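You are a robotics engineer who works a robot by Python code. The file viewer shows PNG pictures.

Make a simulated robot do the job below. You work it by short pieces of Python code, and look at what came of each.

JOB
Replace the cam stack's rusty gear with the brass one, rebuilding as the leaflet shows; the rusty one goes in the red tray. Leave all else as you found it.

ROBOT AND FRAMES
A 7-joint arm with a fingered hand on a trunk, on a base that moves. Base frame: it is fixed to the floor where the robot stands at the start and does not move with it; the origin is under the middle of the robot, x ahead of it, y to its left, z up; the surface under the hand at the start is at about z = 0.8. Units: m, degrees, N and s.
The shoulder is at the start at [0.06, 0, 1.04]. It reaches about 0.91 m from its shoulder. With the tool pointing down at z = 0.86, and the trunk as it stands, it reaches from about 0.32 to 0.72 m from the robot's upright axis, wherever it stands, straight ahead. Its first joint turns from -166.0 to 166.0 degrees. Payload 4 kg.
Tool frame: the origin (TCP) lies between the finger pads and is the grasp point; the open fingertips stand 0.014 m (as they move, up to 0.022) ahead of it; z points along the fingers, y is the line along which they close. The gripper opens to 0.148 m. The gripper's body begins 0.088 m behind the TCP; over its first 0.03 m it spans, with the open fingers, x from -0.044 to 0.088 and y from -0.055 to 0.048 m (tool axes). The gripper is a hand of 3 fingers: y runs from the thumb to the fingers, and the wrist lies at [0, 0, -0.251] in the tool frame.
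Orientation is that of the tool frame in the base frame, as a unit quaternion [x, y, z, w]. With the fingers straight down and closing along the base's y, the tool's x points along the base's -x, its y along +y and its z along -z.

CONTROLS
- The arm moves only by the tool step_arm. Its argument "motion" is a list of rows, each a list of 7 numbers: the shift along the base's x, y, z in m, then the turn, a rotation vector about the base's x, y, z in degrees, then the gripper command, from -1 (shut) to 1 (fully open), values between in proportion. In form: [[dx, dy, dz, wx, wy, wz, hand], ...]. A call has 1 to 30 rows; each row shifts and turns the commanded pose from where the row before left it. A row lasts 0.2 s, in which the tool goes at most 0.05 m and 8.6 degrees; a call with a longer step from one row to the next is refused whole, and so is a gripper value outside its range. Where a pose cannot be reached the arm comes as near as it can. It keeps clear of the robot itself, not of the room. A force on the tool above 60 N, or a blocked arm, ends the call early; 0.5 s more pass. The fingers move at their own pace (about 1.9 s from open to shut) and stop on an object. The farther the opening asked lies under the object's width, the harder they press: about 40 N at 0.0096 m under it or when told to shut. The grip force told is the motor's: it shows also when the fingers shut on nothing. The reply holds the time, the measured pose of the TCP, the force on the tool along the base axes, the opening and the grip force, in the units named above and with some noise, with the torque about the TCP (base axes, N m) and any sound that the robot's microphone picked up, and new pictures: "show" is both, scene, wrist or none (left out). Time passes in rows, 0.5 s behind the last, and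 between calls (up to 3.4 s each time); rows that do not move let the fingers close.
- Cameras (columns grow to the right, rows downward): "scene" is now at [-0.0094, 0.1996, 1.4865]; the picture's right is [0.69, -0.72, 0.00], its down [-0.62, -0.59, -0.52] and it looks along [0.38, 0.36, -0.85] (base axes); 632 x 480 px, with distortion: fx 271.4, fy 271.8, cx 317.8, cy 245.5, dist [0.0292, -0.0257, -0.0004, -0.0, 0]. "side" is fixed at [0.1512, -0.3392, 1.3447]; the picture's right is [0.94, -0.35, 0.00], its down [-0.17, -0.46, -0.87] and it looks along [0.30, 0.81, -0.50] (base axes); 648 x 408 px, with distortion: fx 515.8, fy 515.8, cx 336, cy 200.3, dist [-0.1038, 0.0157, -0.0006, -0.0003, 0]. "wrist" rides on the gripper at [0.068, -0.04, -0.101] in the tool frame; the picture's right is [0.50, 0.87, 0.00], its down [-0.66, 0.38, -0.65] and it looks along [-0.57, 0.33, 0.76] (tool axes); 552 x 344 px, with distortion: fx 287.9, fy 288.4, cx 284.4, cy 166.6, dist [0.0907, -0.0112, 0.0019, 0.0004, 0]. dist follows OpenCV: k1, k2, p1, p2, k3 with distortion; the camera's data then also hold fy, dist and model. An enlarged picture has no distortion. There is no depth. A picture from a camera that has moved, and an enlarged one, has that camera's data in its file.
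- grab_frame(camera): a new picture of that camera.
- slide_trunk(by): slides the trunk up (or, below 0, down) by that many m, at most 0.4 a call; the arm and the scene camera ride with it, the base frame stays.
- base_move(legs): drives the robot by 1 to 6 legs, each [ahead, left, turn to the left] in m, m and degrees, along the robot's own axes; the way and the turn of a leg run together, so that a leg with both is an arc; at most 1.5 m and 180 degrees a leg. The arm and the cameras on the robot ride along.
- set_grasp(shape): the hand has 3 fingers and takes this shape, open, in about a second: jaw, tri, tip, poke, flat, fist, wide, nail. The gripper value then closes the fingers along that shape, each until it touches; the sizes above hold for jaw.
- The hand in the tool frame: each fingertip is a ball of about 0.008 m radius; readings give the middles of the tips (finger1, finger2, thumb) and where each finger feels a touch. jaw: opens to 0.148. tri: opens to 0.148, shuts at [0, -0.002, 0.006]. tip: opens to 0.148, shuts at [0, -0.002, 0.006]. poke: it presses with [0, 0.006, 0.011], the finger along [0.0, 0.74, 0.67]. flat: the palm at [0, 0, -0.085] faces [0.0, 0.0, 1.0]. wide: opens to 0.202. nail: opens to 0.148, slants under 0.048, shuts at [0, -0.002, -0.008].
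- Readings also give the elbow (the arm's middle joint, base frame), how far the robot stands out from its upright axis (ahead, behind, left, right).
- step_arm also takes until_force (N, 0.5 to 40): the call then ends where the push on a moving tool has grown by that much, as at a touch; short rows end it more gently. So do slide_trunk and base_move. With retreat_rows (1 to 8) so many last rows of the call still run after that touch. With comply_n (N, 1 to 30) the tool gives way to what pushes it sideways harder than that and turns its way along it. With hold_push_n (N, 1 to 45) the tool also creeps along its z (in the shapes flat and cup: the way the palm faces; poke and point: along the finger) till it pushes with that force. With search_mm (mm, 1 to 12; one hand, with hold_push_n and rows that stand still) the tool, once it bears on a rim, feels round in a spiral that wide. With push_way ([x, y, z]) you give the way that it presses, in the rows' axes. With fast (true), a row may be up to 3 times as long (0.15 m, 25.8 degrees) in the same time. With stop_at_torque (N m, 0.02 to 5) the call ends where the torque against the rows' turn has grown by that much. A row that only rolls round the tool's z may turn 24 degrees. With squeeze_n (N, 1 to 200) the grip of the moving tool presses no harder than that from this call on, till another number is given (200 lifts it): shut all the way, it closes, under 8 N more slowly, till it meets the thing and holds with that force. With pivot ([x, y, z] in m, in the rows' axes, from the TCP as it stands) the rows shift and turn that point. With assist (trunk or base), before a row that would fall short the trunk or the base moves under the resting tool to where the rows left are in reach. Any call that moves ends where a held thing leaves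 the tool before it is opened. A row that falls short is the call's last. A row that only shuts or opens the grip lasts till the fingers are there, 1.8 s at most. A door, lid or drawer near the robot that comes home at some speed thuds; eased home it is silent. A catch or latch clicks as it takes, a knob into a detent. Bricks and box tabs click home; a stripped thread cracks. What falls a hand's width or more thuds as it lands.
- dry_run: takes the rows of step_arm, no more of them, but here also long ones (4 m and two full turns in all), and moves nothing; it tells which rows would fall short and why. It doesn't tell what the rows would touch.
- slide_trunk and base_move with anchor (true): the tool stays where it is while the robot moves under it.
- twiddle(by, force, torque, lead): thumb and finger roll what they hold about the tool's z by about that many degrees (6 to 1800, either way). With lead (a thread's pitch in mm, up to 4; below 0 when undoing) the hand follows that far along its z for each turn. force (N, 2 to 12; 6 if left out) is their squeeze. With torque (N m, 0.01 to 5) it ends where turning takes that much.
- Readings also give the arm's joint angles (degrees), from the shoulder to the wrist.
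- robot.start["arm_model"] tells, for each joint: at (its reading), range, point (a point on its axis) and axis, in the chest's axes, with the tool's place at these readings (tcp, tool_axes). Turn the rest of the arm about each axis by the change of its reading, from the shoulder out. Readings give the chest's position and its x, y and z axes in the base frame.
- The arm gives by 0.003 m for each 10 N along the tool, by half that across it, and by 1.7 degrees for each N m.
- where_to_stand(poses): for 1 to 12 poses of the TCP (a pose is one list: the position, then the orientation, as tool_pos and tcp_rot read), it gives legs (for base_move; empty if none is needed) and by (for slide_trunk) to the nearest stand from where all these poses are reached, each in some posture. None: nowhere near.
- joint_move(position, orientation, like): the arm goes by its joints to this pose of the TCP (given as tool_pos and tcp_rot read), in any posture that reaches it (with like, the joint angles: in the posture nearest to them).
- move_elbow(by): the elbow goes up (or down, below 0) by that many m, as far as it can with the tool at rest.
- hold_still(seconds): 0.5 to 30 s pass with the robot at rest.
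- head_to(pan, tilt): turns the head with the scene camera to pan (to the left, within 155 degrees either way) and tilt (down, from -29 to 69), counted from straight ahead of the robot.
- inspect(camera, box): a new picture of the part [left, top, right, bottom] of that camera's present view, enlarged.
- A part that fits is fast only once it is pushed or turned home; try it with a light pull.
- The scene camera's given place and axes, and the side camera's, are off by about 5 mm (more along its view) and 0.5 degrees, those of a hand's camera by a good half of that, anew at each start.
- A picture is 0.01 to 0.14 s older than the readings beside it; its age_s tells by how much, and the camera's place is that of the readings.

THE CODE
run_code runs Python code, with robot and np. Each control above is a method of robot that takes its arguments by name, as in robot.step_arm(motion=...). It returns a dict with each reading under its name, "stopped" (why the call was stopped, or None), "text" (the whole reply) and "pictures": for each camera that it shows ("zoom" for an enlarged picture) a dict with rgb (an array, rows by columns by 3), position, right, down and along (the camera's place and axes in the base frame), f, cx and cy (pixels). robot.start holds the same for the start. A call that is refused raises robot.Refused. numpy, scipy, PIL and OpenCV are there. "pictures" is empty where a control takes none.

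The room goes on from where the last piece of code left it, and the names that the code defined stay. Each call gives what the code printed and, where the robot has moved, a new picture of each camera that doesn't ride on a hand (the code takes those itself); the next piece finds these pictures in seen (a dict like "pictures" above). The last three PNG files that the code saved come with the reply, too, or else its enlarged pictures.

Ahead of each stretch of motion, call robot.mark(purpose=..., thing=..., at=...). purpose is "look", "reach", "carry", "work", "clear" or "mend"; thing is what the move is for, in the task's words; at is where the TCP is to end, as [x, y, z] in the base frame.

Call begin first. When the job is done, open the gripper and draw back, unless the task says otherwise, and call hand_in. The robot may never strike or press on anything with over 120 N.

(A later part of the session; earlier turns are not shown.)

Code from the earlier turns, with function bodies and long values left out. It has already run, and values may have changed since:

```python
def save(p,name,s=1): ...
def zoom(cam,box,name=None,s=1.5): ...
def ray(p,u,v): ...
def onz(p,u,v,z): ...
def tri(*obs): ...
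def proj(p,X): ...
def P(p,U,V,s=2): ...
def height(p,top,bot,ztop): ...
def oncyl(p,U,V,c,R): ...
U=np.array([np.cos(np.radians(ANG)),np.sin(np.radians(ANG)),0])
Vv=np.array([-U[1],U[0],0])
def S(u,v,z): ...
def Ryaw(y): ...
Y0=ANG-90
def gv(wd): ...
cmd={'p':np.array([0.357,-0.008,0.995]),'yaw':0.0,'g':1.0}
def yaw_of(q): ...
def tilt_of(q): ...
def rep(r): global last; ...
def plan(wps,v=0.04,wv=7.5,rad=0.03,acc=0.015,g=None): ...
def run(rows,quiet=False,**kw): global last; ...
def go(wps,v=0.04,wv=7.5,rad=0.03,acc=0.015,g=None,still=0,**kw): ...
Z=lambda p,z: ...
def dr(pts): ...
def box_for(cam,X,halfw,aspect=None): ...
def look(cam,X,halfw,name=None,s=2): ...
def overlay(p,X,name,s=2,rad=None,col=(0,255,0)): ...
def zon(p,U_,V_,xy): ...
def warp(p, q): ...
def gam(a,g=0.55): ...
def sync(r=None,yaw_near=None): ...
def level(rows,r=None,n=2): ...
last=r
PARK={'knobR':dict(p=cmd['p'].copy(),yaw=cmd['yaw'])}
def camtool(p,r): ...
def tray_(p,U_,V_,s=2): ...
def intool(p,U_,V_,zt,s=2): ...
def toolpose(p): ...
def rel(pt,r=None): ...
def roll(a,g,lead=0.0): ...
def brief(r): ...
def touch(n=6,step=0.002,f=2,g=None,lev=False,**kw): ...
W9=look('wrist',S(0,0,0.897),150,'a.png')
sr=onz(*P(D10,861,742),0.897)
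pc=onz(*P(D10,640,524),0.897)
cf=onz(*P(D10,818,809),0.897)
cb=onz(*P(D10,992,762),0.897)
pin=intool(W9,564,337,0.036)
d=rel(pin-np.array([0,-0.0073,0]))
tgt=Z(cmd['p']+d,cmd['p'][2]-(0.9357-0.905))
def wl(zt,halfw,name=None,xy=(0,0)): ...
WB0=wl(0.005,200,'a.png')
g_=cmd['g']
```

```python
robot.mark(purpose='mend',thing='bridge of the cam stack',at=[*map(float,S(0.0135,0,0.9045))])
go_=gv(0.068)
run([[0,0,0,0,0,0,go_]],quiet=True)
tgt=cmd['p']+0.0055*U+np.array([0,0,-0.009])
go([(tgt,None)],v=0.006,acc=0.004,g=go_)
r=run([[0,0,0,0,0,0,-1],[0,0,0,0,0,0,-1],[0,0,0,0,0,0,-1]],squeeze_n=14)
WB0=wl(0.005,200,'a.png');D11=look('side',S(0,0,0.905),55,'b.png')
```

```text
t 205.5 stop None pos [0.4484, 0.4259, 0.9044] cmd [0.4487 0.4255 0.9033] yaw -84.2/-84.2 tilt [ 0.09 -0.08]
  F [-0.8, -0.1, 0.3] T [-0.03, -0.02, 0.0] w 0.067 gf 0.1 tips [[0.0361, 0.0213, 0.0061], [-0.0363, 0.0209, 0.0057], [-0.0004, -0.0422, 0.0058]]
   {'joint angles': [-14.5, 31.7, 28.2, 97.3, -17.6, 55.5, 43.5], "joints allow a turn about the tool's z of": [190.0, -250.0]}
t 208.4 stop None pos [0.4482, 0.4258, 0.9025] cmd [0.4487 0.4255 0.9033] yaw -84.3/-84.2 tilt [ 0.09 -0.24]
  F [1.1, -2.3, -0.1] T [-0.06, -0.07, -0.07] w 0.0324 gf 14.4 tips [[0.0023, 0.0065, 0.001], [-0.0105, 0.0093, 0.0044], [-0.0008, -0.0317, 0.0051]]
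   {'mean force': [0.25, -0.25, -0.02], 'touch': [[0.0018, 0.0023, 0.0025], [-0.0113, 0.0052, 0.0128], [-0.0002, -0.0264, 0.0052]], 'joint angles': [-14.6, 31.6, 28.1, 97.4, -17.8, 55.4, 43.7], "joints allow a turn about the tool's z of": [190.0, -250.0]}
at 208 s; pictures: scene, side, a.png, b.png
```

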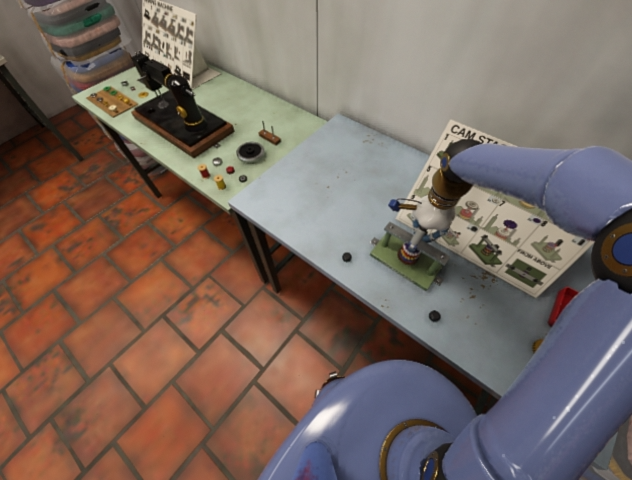

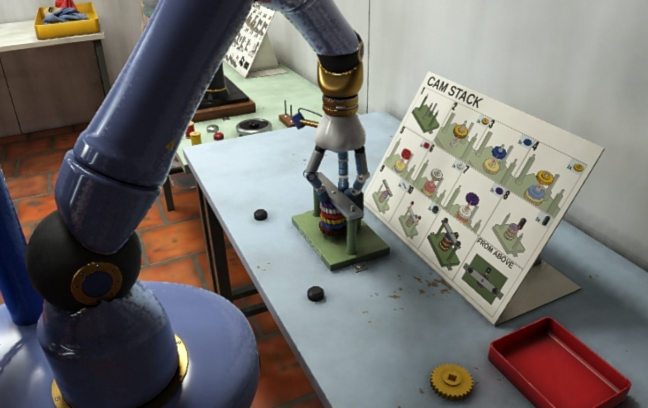

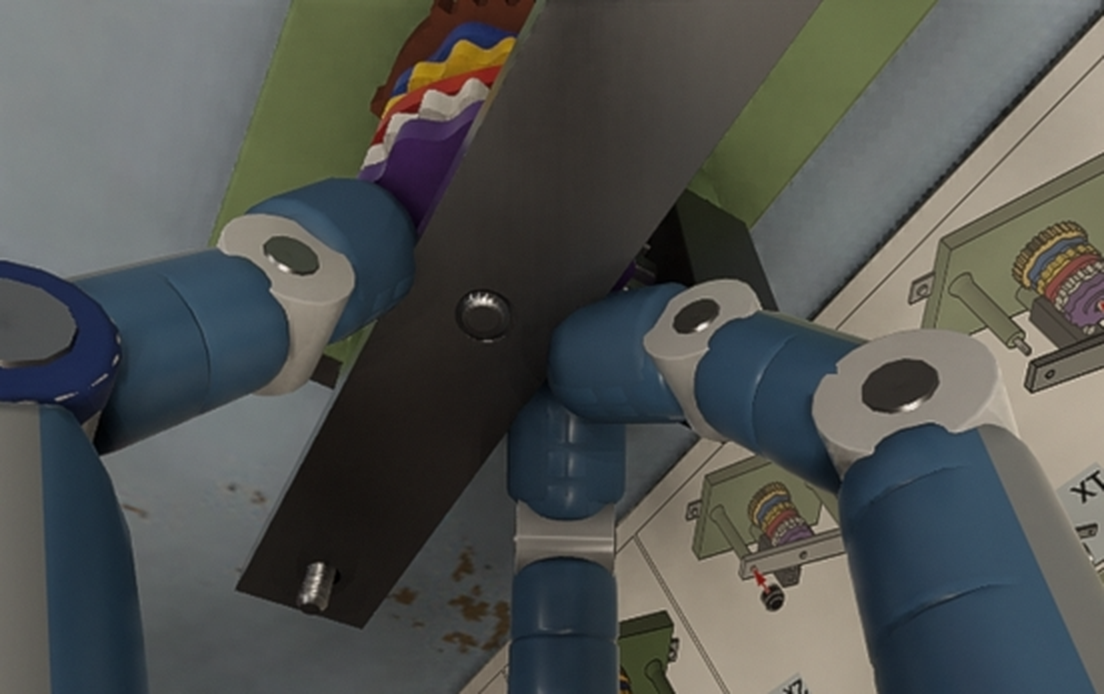

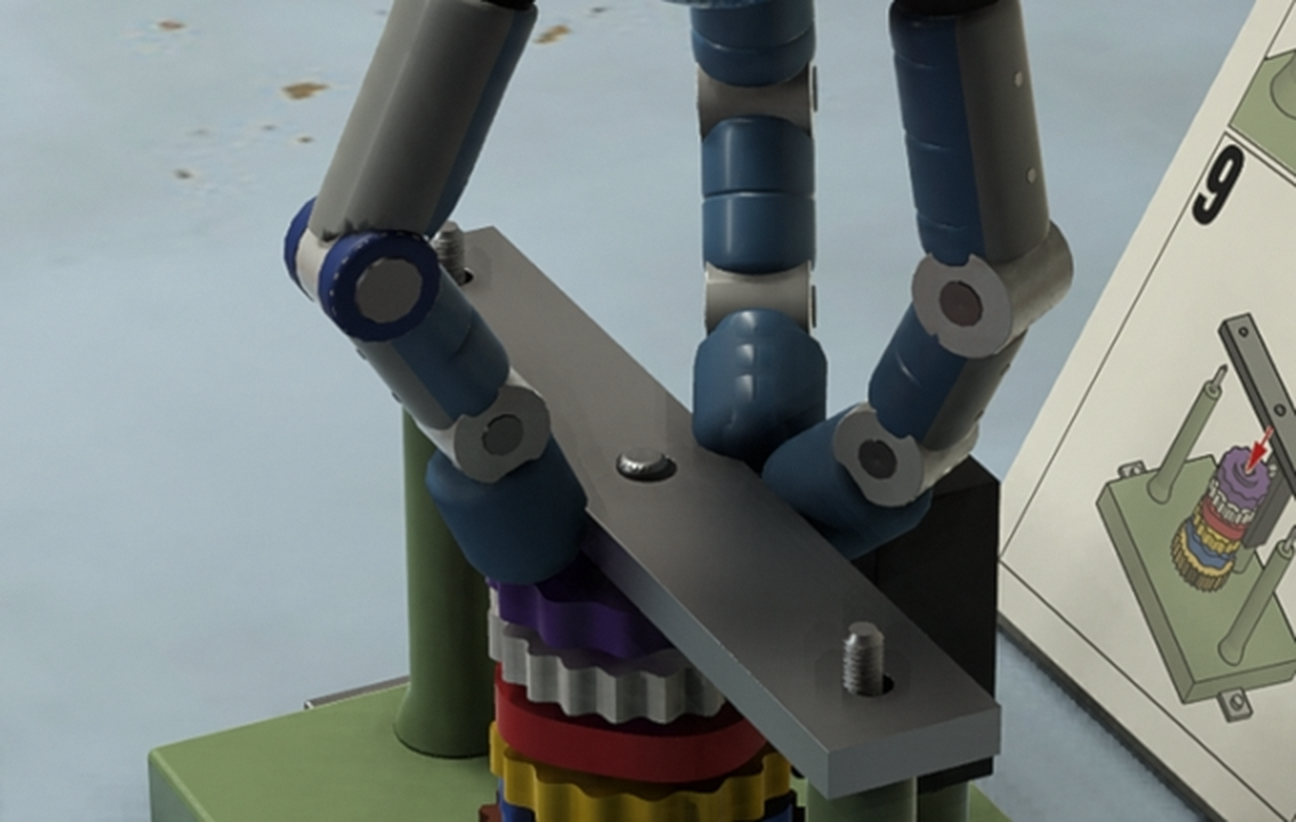

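```python
robot.mark(purpose='carry',thing='bridge of the cam stack',at=[*map(float,S(-0.092,0,0.815))])
r=run([[0,0,0.002,0,0,0,-1],[0,0,0.003,0,0,0,-1],[0,0,0.003,0,0,0,-1],[0,0,0,0,0,0,-1],[0,0,0,0,0,0,-1]],until_force=8)
WB1=wl(0.005,200,'a.png');D12=look('side',S(0,0,0.905),55,'b.png')
```

```text
t 209.6 stop None pos [0.448, 0.4254, 0.9115] cmd [0.4487 0.4255 0.9113] yaw -84.3/-84.2 tilt [ 0.01 -0.16]
  F [0.3, 0.3, -1.6] T [0.01, 0.0, -0.03] w 0.0315 gf 14.4 tips [[0.0033, 0.0063, 0.002], [-0.0077, 0.0057, 0.0047], [-0.0008, -0.0317, 0.0051]]
   {'mean force': [0.36, 0.24, -0.83], 'touch': [[0.0008, 0.0034, 0.0041], [-0.0048, 0.0038, 0.002], [-0.0002, -0.0272, 0.0059]], 'joint angles': [-14.3, 30.9, 28.4, 97.0, -17.2, 56.5, 43.2], "joints allow a turn about the tool's z of": [190.0, -250.0]}
at 210 s; pictures: scene, side, a.png, b.png
```

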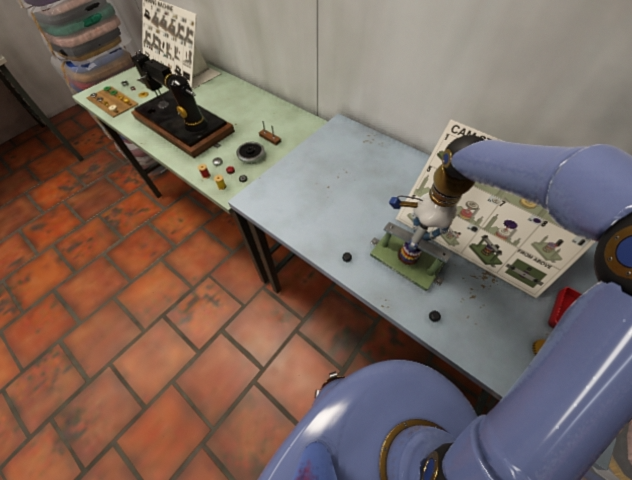

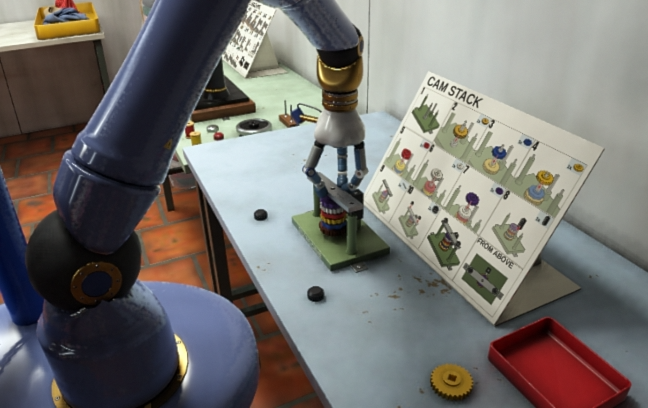

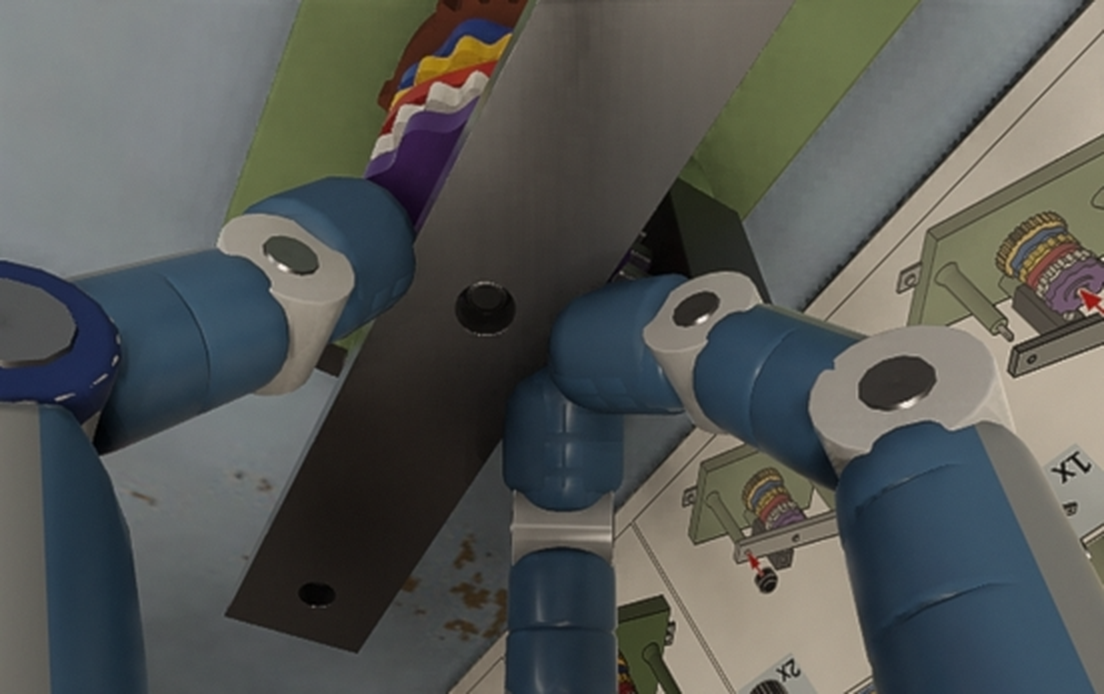

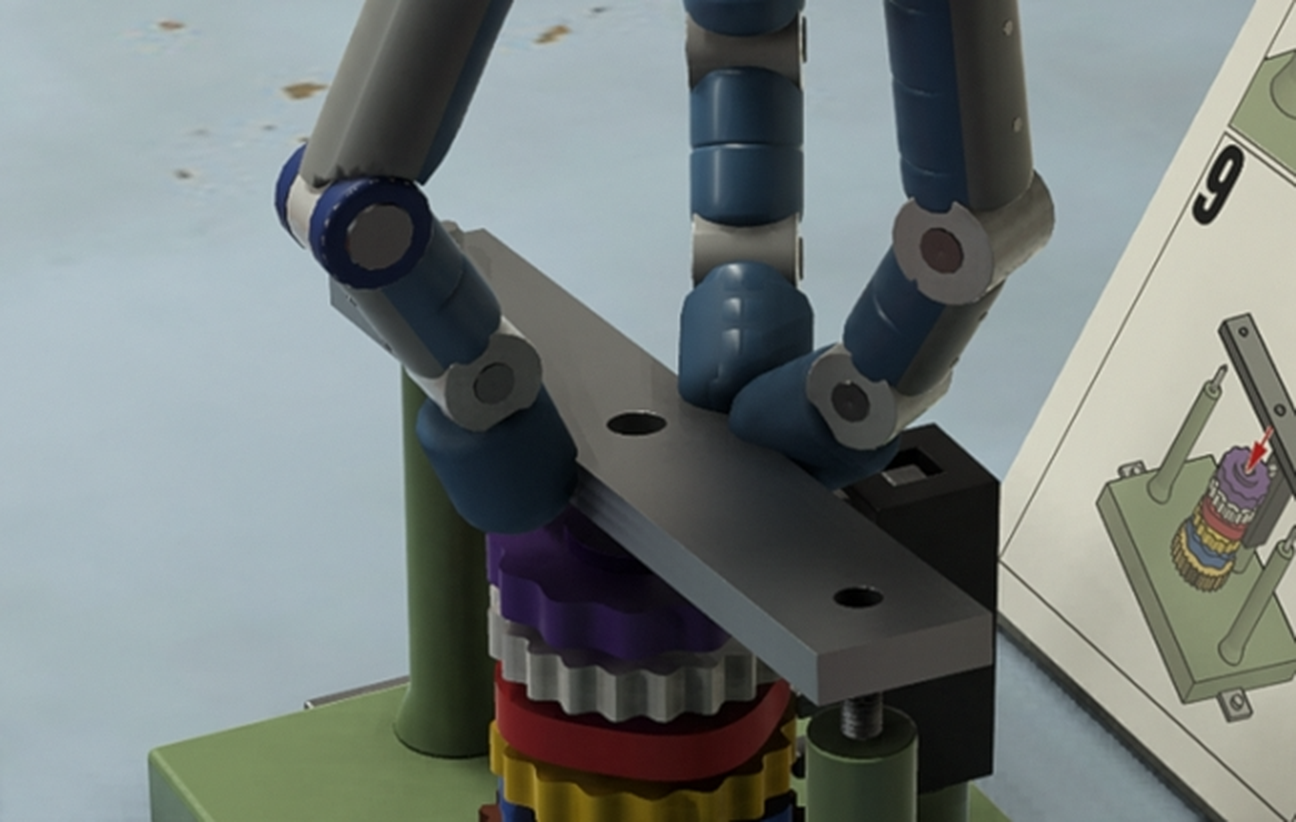

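```python
def onplane(p,U_,V_,P0,n,s=2):
    o,d=ray(*P(p,U_,V_,s));return o+d*((P0-o)@n)/(d@n)
print(zon(D12,858,597,sr),zon(D12,637,423,pc))
print('rest',zon(D11,867,686,sr),zon(D11,646,466,pc))
for q in [(818,654),(993,612)]: print(q,zon(D12,*q,cf if q[0]<900 else cb))
print('far corner',zon(D12,486,229,cb+0.172*Vv), 'rest',zon(D11,493,227,cb+0.172*Vv))
print('centre hole in tool',intool(WB1,485,307,0.003),intool(WB0,484,316,0.001))
```

```text
(array([0.4387, 0.3535, 0.9113]), np.float64(0.0007563332486958215)) (array([0.4317, 0.4257, 0.9043]), np.float64(0.0005264156651873681))
rest (array([0.4401, 0.3529, 0.8966]), np.float64(0.0007621917464929465)) (array([0.4329, 0.4252, 0.8968]), np.float64(0.0008310111922389425))
(818, 654) (array([0.4265, 0.3383, 0.9128]), np.float64(0.0002886492227224958))
(993, 612) (array([0.4545, 0.3416, 0.9121]), np.float64(0.0003739082146128743))
far corner (array([0.4371, 0.5127, 0.8957]), np.float64(0.0005254972815123544)) rest (array([0.4382, 0.5124, 0.896 ]), np.float64(0.0006363890559452703))
centre hole in tool [ 0.0022 -0.0135  0.003 ] [ 0.002  -0.0134  0.001 ]
at 210 s; pictures: none, as the robot has not moved
```

```python
def rowsrot(d,rv,n,g):
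    return [[*map(float,np.array(d)/n),*map(float,np.array(rv)/n),g] for i in range(n)]
r=run(rowsrot([0,0,0.003],5.5*U,4,-1),until_force=8)
WB1=wl(0.005,200,'a.png');D12=look('side',S(0,0,0.905),55,'b.png')
```

```text
t 210.7 stop None pos [0.4485, 0.4266, 0.9145] cmd [0.4487 0.4255 0.9143] yaw -84.5/-84.2 tilt [-0.49  5.08]
  F [-0.3, -0.1, -0.9] T [0.0, 0.01, -0.03] w 0.0315 gf 14.4 tips [[0.0033, 0.0063, 0.002], [-0.0077, 0.0057, 0.0047], [-0.0008, -0.0317, 0.0051]]
   {'touch': [None, [-0.0048, 0.0028, 0.0027], [0.0005, -0.0272, 0.0052]], 'joint angles': [-9.9, 29.5, 30.6, 99.6, -13.0, 52.4, 38.9], "joints allow a turn about the tool's z of": [190.0, -250.0]}
at 211 s; pictures: scene, side, a.png, b.png
```

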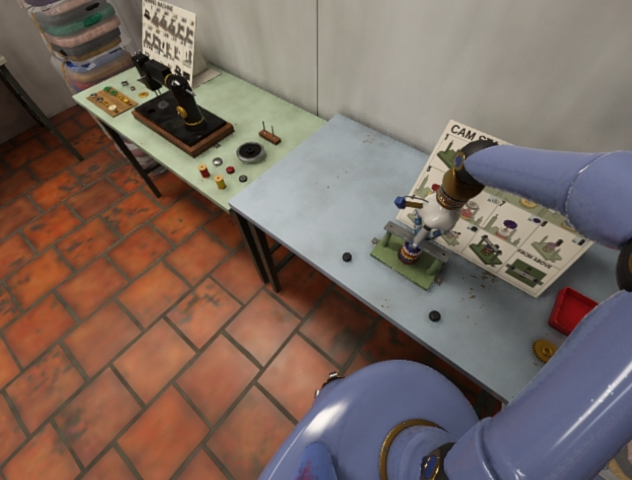

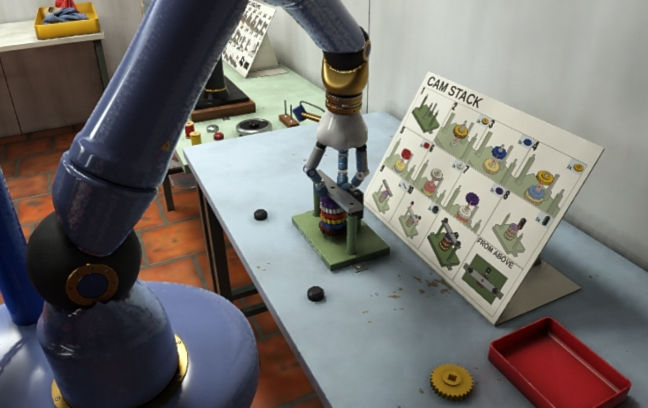

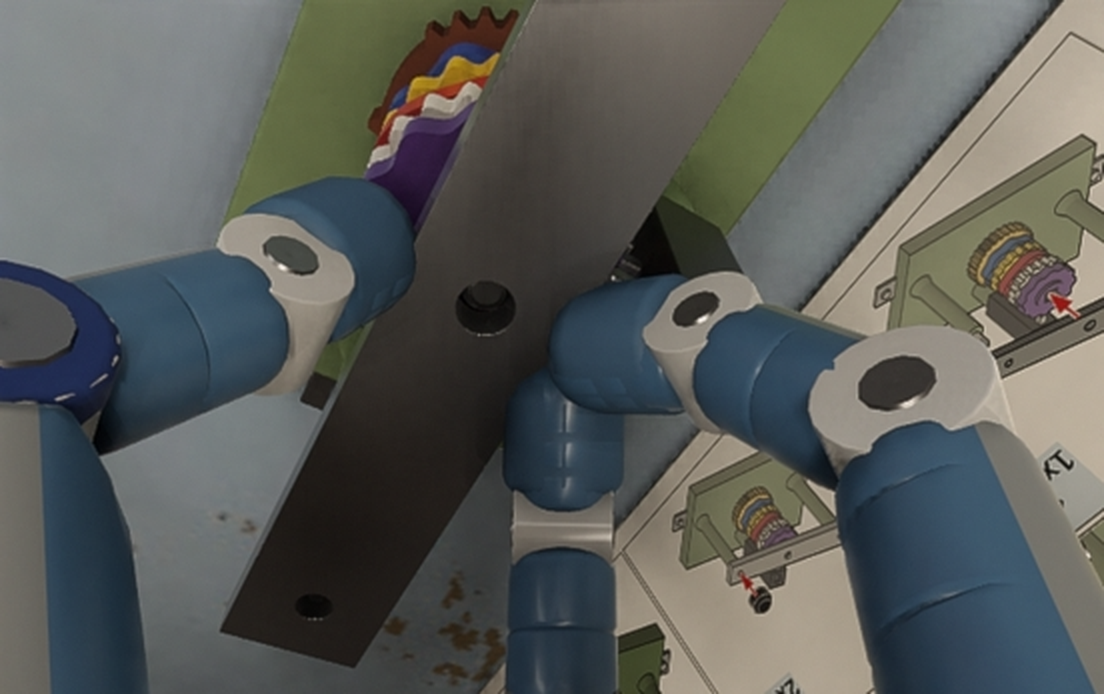

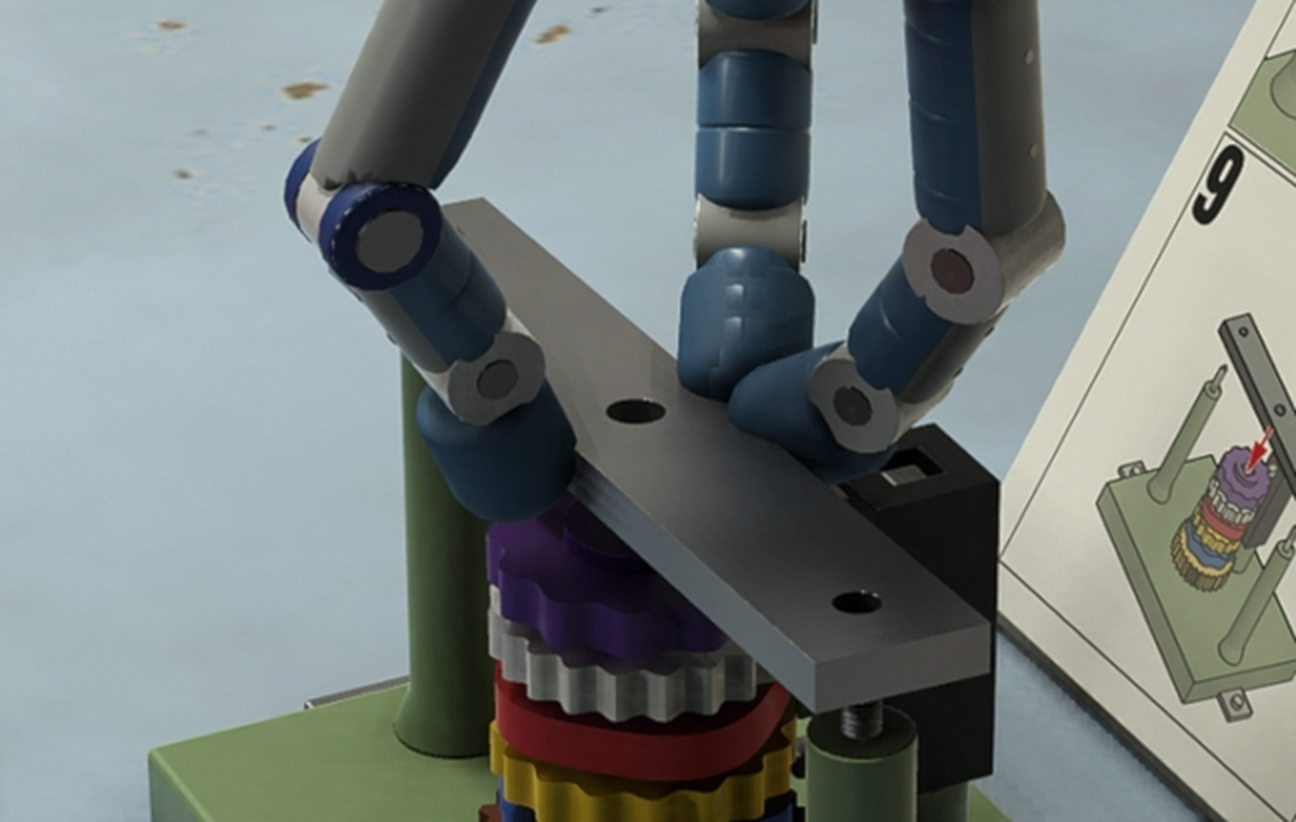

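```python
r=run([[0,0,0.003,0,0,0,-1]]*3+[[0,0,0.005,0,0,0,-1]]*3,until_force=6)
WB1=wl(0.005,200,'a.png');D12=look('side',S(0,0,0.915),55,'b.png')
```

```text
t 212.4 stop None pos [0.4485, 0.4261, 0.9384] cmd [0.4487 0.4255 0.9383] yaw -84.5/-84.2 tilt [-0.49  5.08]
  F [0.6, 0.1, -1.3] T [0.03, -0.03, 0.05] w 0.0315 gf 14.8 tips [[0.0033, 0.0063, 0.002], [-0.0081, 0.0071, 0.0038], [-0.0008, -0.0317, 0.0051]]
   {'touch': [None, [-0.0054, 0.0029, 0.0024], [0.0003, -0.0264, 0.0062]], 'joint angles': [-9.4, 27.6, 31.3, 97.6, -11.6, 56.1, 38.0], "joints allow a turn about the tool's z of": [150.0, -250.0]}
at 212 s; pictures: scene, side, a.png, b.png
```

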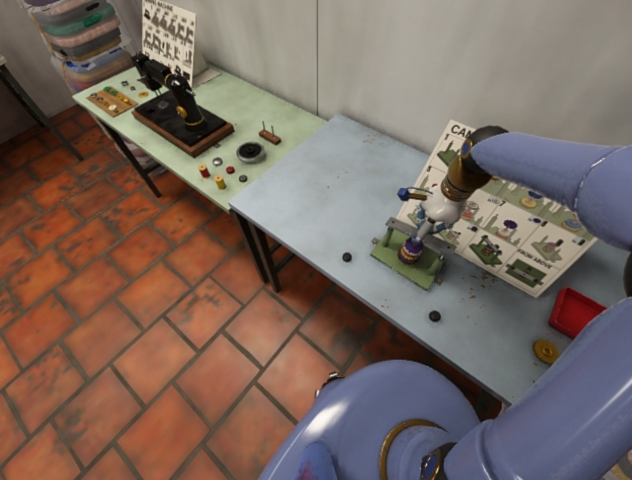

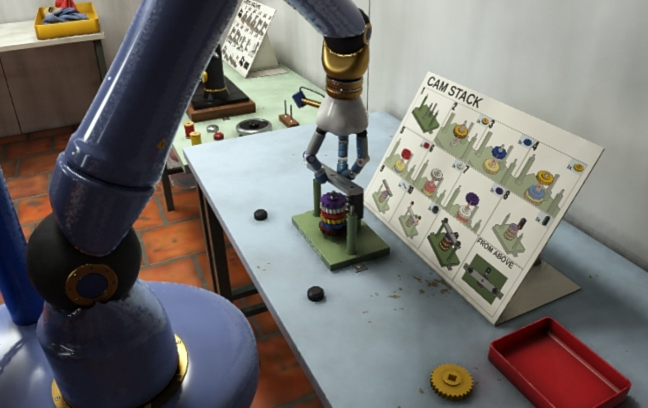

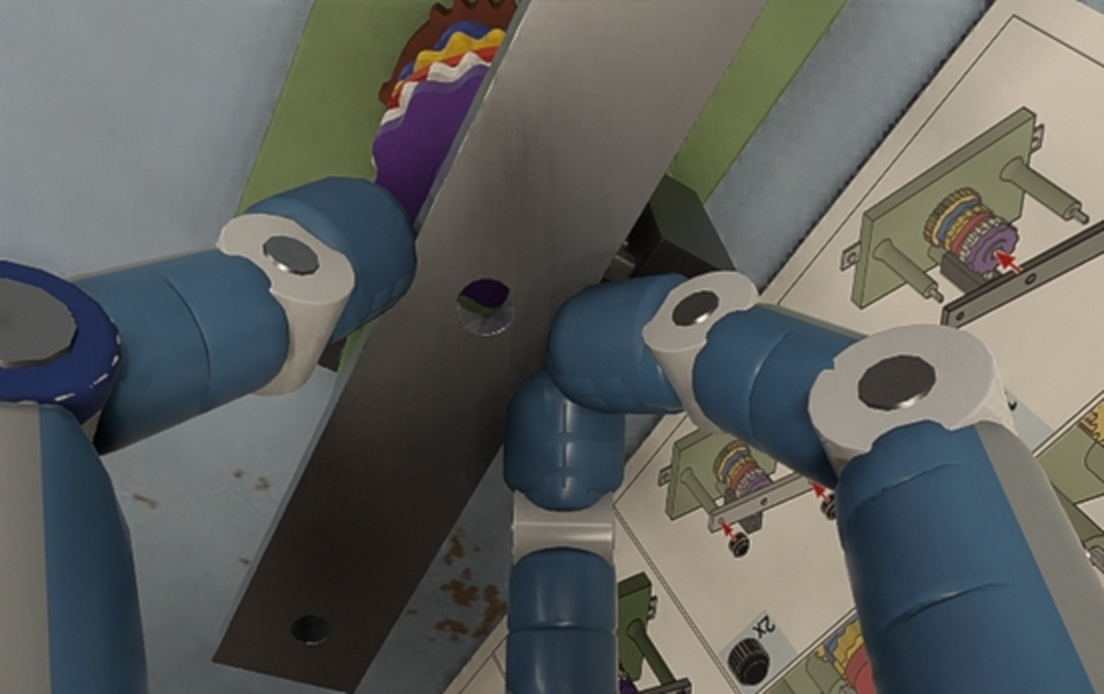

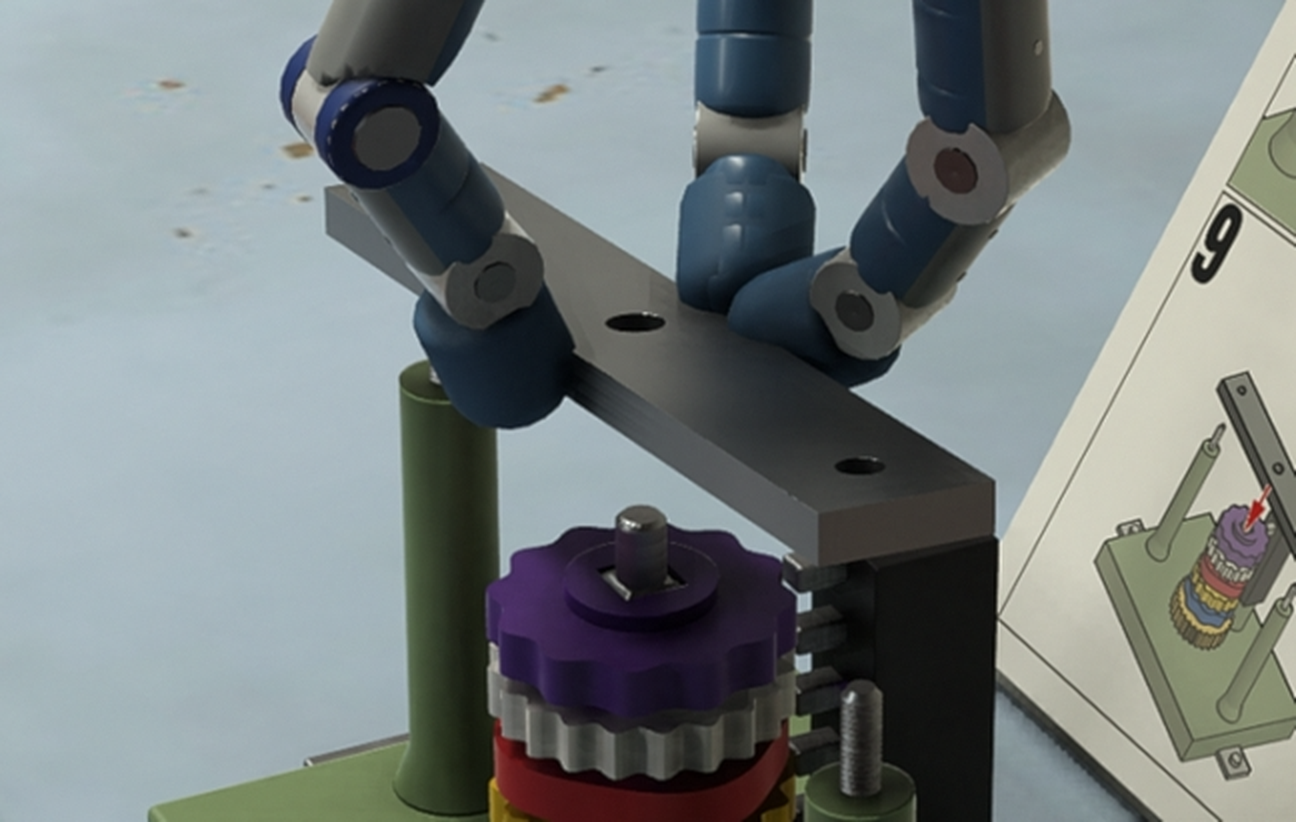

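```python
p0=cmd['p'].copy();tg=S(0.0535,0.153,0.842)
robot.mark(purpose='carry',thing='bridge of the cam stack',at=[*map(float,Z(tg,0.816))])
go([(p0+np.array([0,0,0.018])+0.006*Vv,None),(Z(tg,0.95),None),(tg,None)],g=-1,v=0.03,acc=0.01,rad=0.025)
WB1=wl(0.005,260,'a.png');D12=look('side',S(0.04,0.14,0.84),70,'b.png');look('scene',S(0.04,0.14,0.82),52,'c.png');
```

```text
t 215.0 stop None pos [0.4727, 0.5831, 0.8418] cmd [0.4727 0.5826 0.842 ] yaw -84.2/-84.2 tilt [-0.58  5.  ]
  F [0.0, 0.1, -0.9] T [-0.02, 0.01, -0.01] w 0.0315 gf 13.6 tips [[0.0033, 0.0063, 0.002], [-0.0081, 0.0071, 0.0038], [-0.0008, -0.0317, 0.0051]]
   {'touch': [None, [-0.0051, 0.0039, 0.0025], [-0.0002, -0.0265, 0.0061]], 'joint angles': [-30.2, 54.2, 26.9, 68.4, -20.7, 58.9, 51.1], "joints allow a turn about the tool's z of": [150.0, -240.0]}
at 215 s; pictures: scene, side, a.png, b.png, c.png
```

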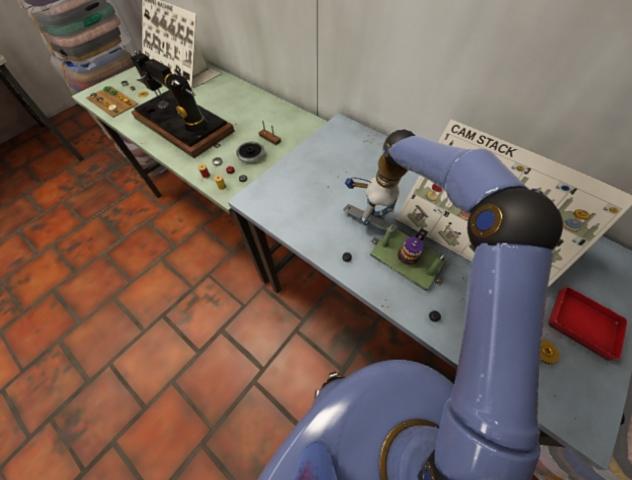

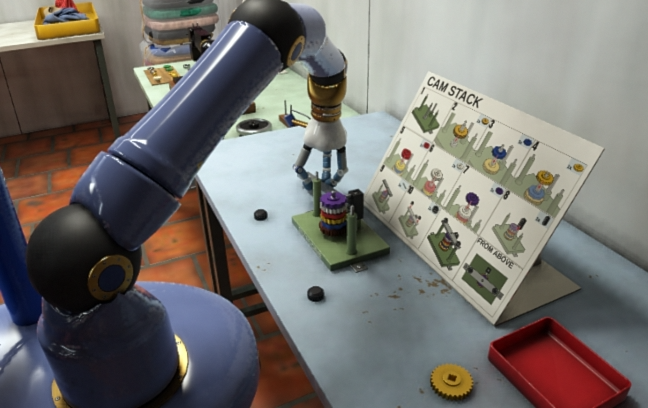

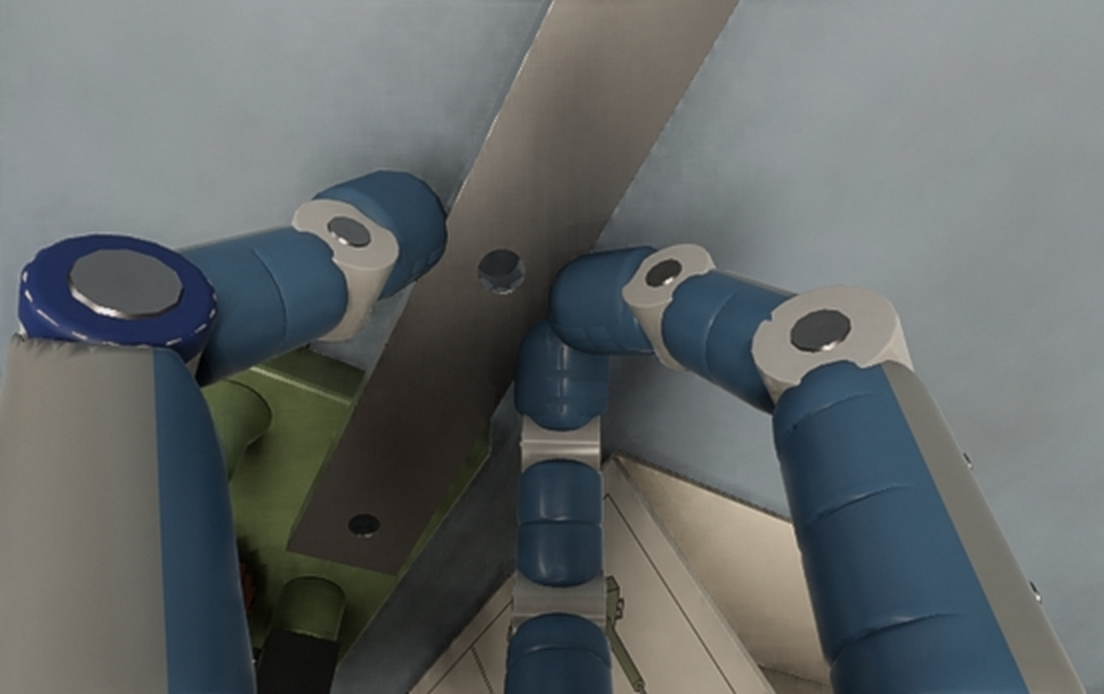

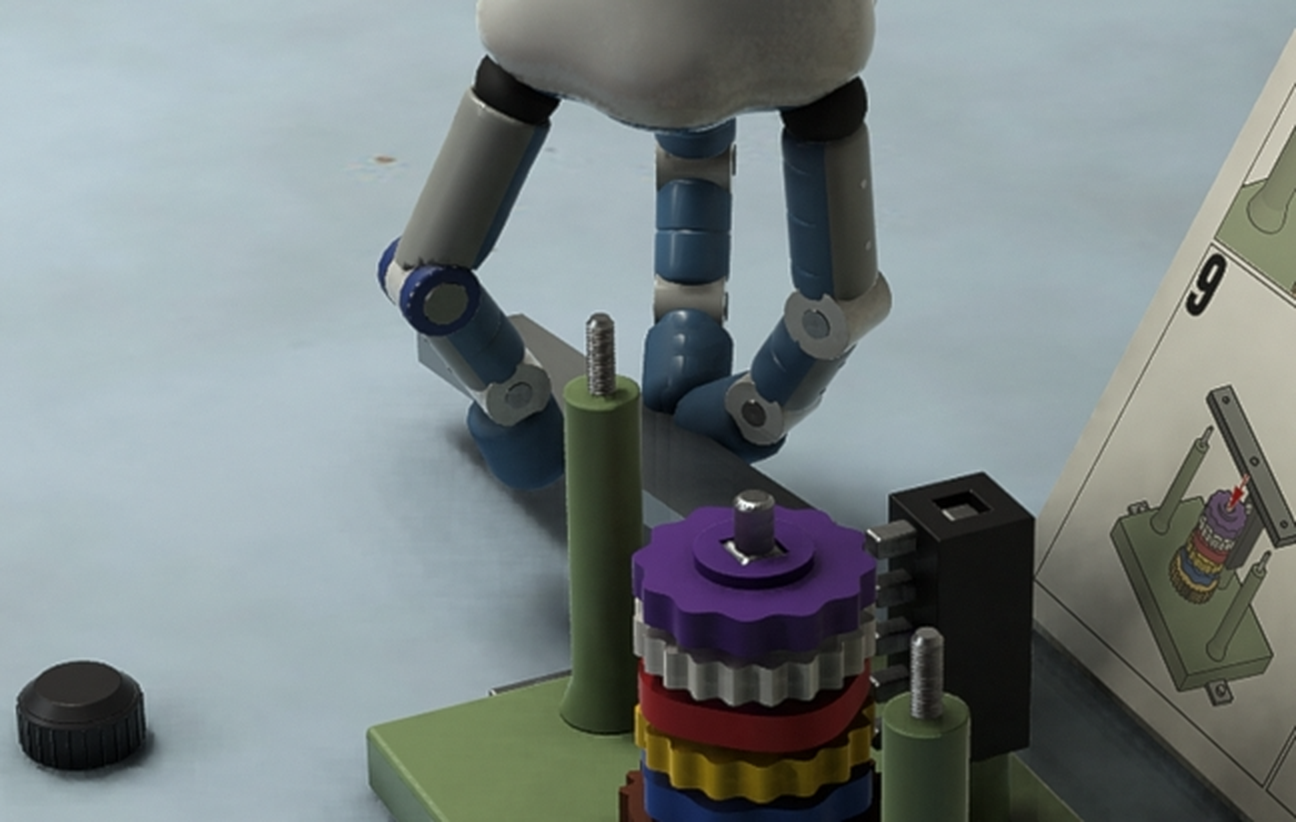

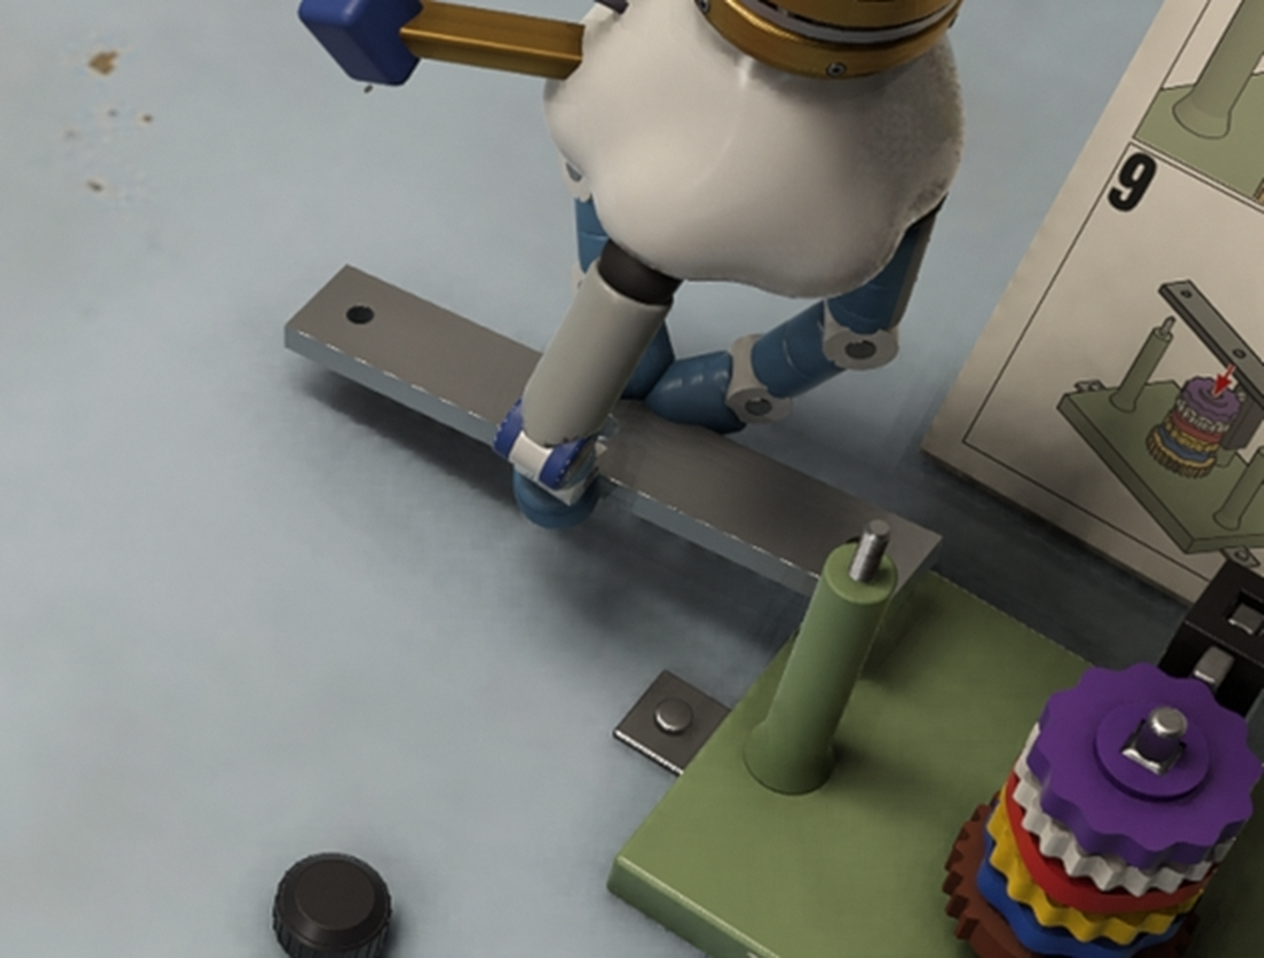

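```python
rows=[[0,0,-0.005,0,0,0,-1] for i in range(4)]+[[0,0,-0.002,0,0,0,-1] for i in range(7)]
level(rows,n=8)
r=run(rows,until_force=2.5)
WB1=wl(0.005,260,'a.png');look('scene',S(0.04,0.14,0.82),52,'c.png');
```

```text
t 216.8 stop stopped in row 7: the force on the tool changed by as much as was asked; the commanded pose now lies on the row's line, as far along as the tool got pos [0.4715, 0.5842, 0.8214] cmd [0.4727 0.5826 0.808 ] yaw -84.3/-84.2 tilt [-0.27  2.1 ]
  F [0.0, -0.2, -1.4] T [0.07, -0.03, -0.03] w 0.0315 gf 13.9 tips [[0.0033, 0.0063, 0.002], [-0.0087, 0.0064, 0.004], [-0.0008, -0.0317, 0.0051]]
   {'touch': [None, [-0.0051, 0.0022, 0.0024], [0.0005, -0.0262, 0.0055]], 'joint angles': [-32.8, 57.0, 24.9, 65.8, -22.1, 60.4, 52.2], "joints allow a turn about the tool's z of": [150.0, -240.0], 'stopped in row 7': "the force on the tool changed by as much as was asked; the commanded pose now lies on the row's line, as far along as the tool got"}
at 217 s; pictures: scene, side, a.png, c.png
```

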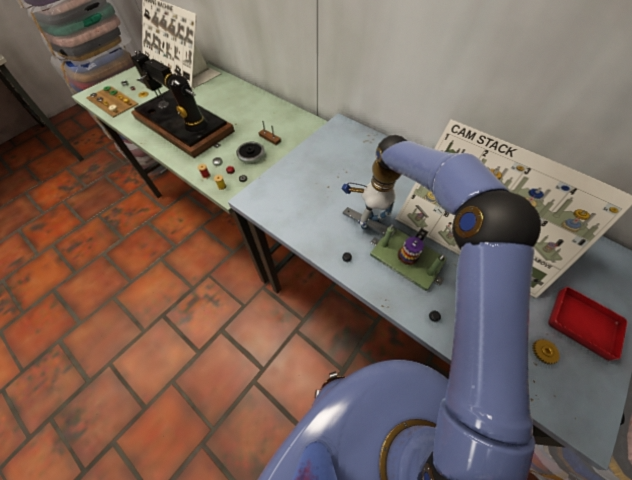

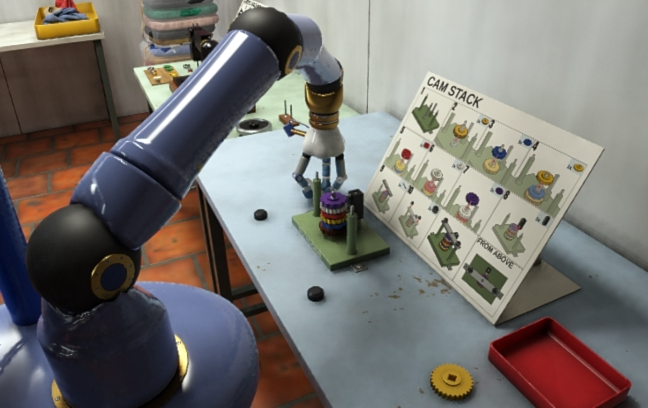

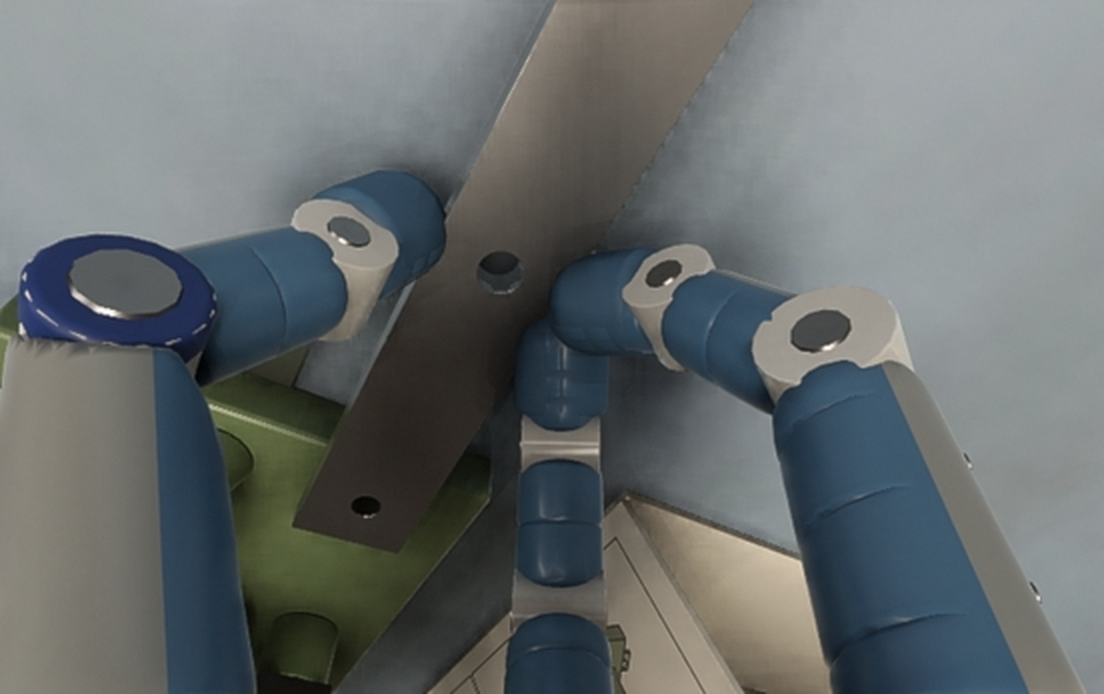

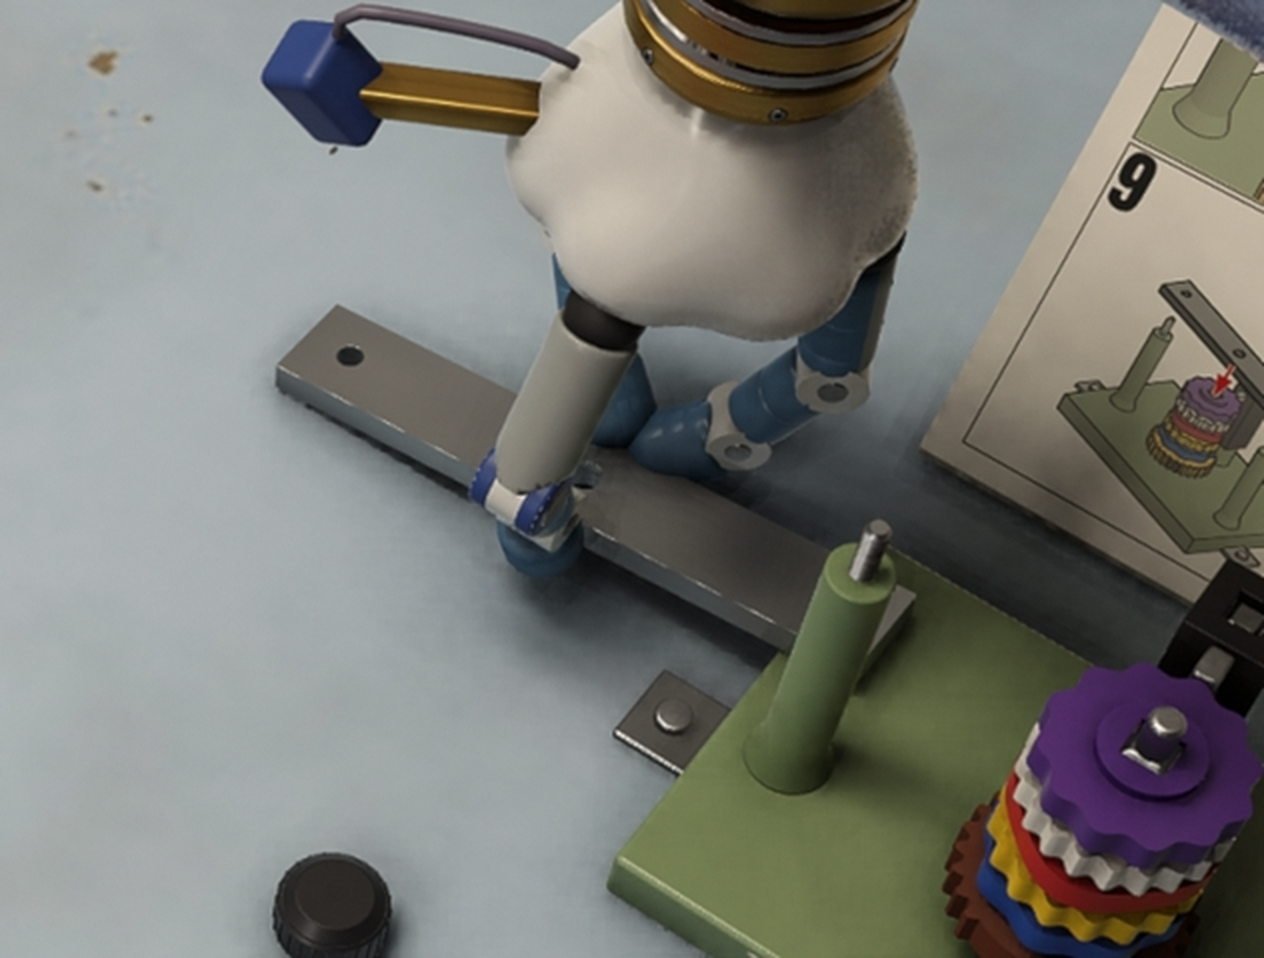

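```python
sync();p0=cmd['p'].copy()
run([[0,0,-0.0028,0,0,0,-1],[0,0,0,0,0,0,gv(0.062)]])
PARK['bridge']=dict(p=cmd['p'].copy(),yaw=Y0)
robot.mark(purpose='reach',thing='follower of the cam stack',at=[*map(float,S(0.0425,0,0.89))])
YF=Y0+60
rows=plan([(Z(p0,0.94),None,gv(0.062)),(S(0.0425,0,0.955),YF,gv(0.04)),(S(0.0425,0,0.925),YF,gv(0.04))],rad=0.03)
level(rows,n=4);run(rows)
WF0=wl(0.033,130,'a.png',xy=(0.01,-0.006));look('scene',S(0.04,0.14,0.82),52,'c.png');D13=look('side',S(0.03,0,0.89),45,'b.png')
```

```text
t 218.9 stop None pos [0.4729, 0.5835, 0.8192] cmd [0.4715 0.5842 0.8186] yaw -84.4/-84.3 tilt [0.01 1.54]
  F [-0.1, 0.7, 0.5] T [-0.03, 0.01, 0.01] w 0.0614 gf 0.0 tips [[0.0334, 0.0187, 0.0063], [-0.0334, 0.0203, 0.0065], [-0.0009, -0.0391, 0.0062]]
   {'joint angles': [-33.2, 57.2, 24.5, 65.8, -22.5, 60.2, 52.6], "joints allow a turn about the tool's z of": [150.0, -240.0]}
t 222.0 stop None pos [0.4776, 0.429, 0.9266] cmd [0.4771 0.4293 0.925 ] yaw -24.5/-24.2 tilt [0. 0.]
  F [-0.5, -0.2, -0.4] T [0.03, -0.01, -0.01] w 0.0396 gf 0.1 tips [[0.0238, 0.0138, 0.0059], [-0.0242, 0.014, 0.0062], [-0.0008, -0.0276, 0.007]]
   {'joint angles': [-6.7, 36.7, 39.6, 89.3, -25.3, 63.3, -13.3], "joints allow a turn about the tool's z of": [240.0, -180.0]}
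at 222 s; pictures: scene, side, a.png, c.png, b.png
```

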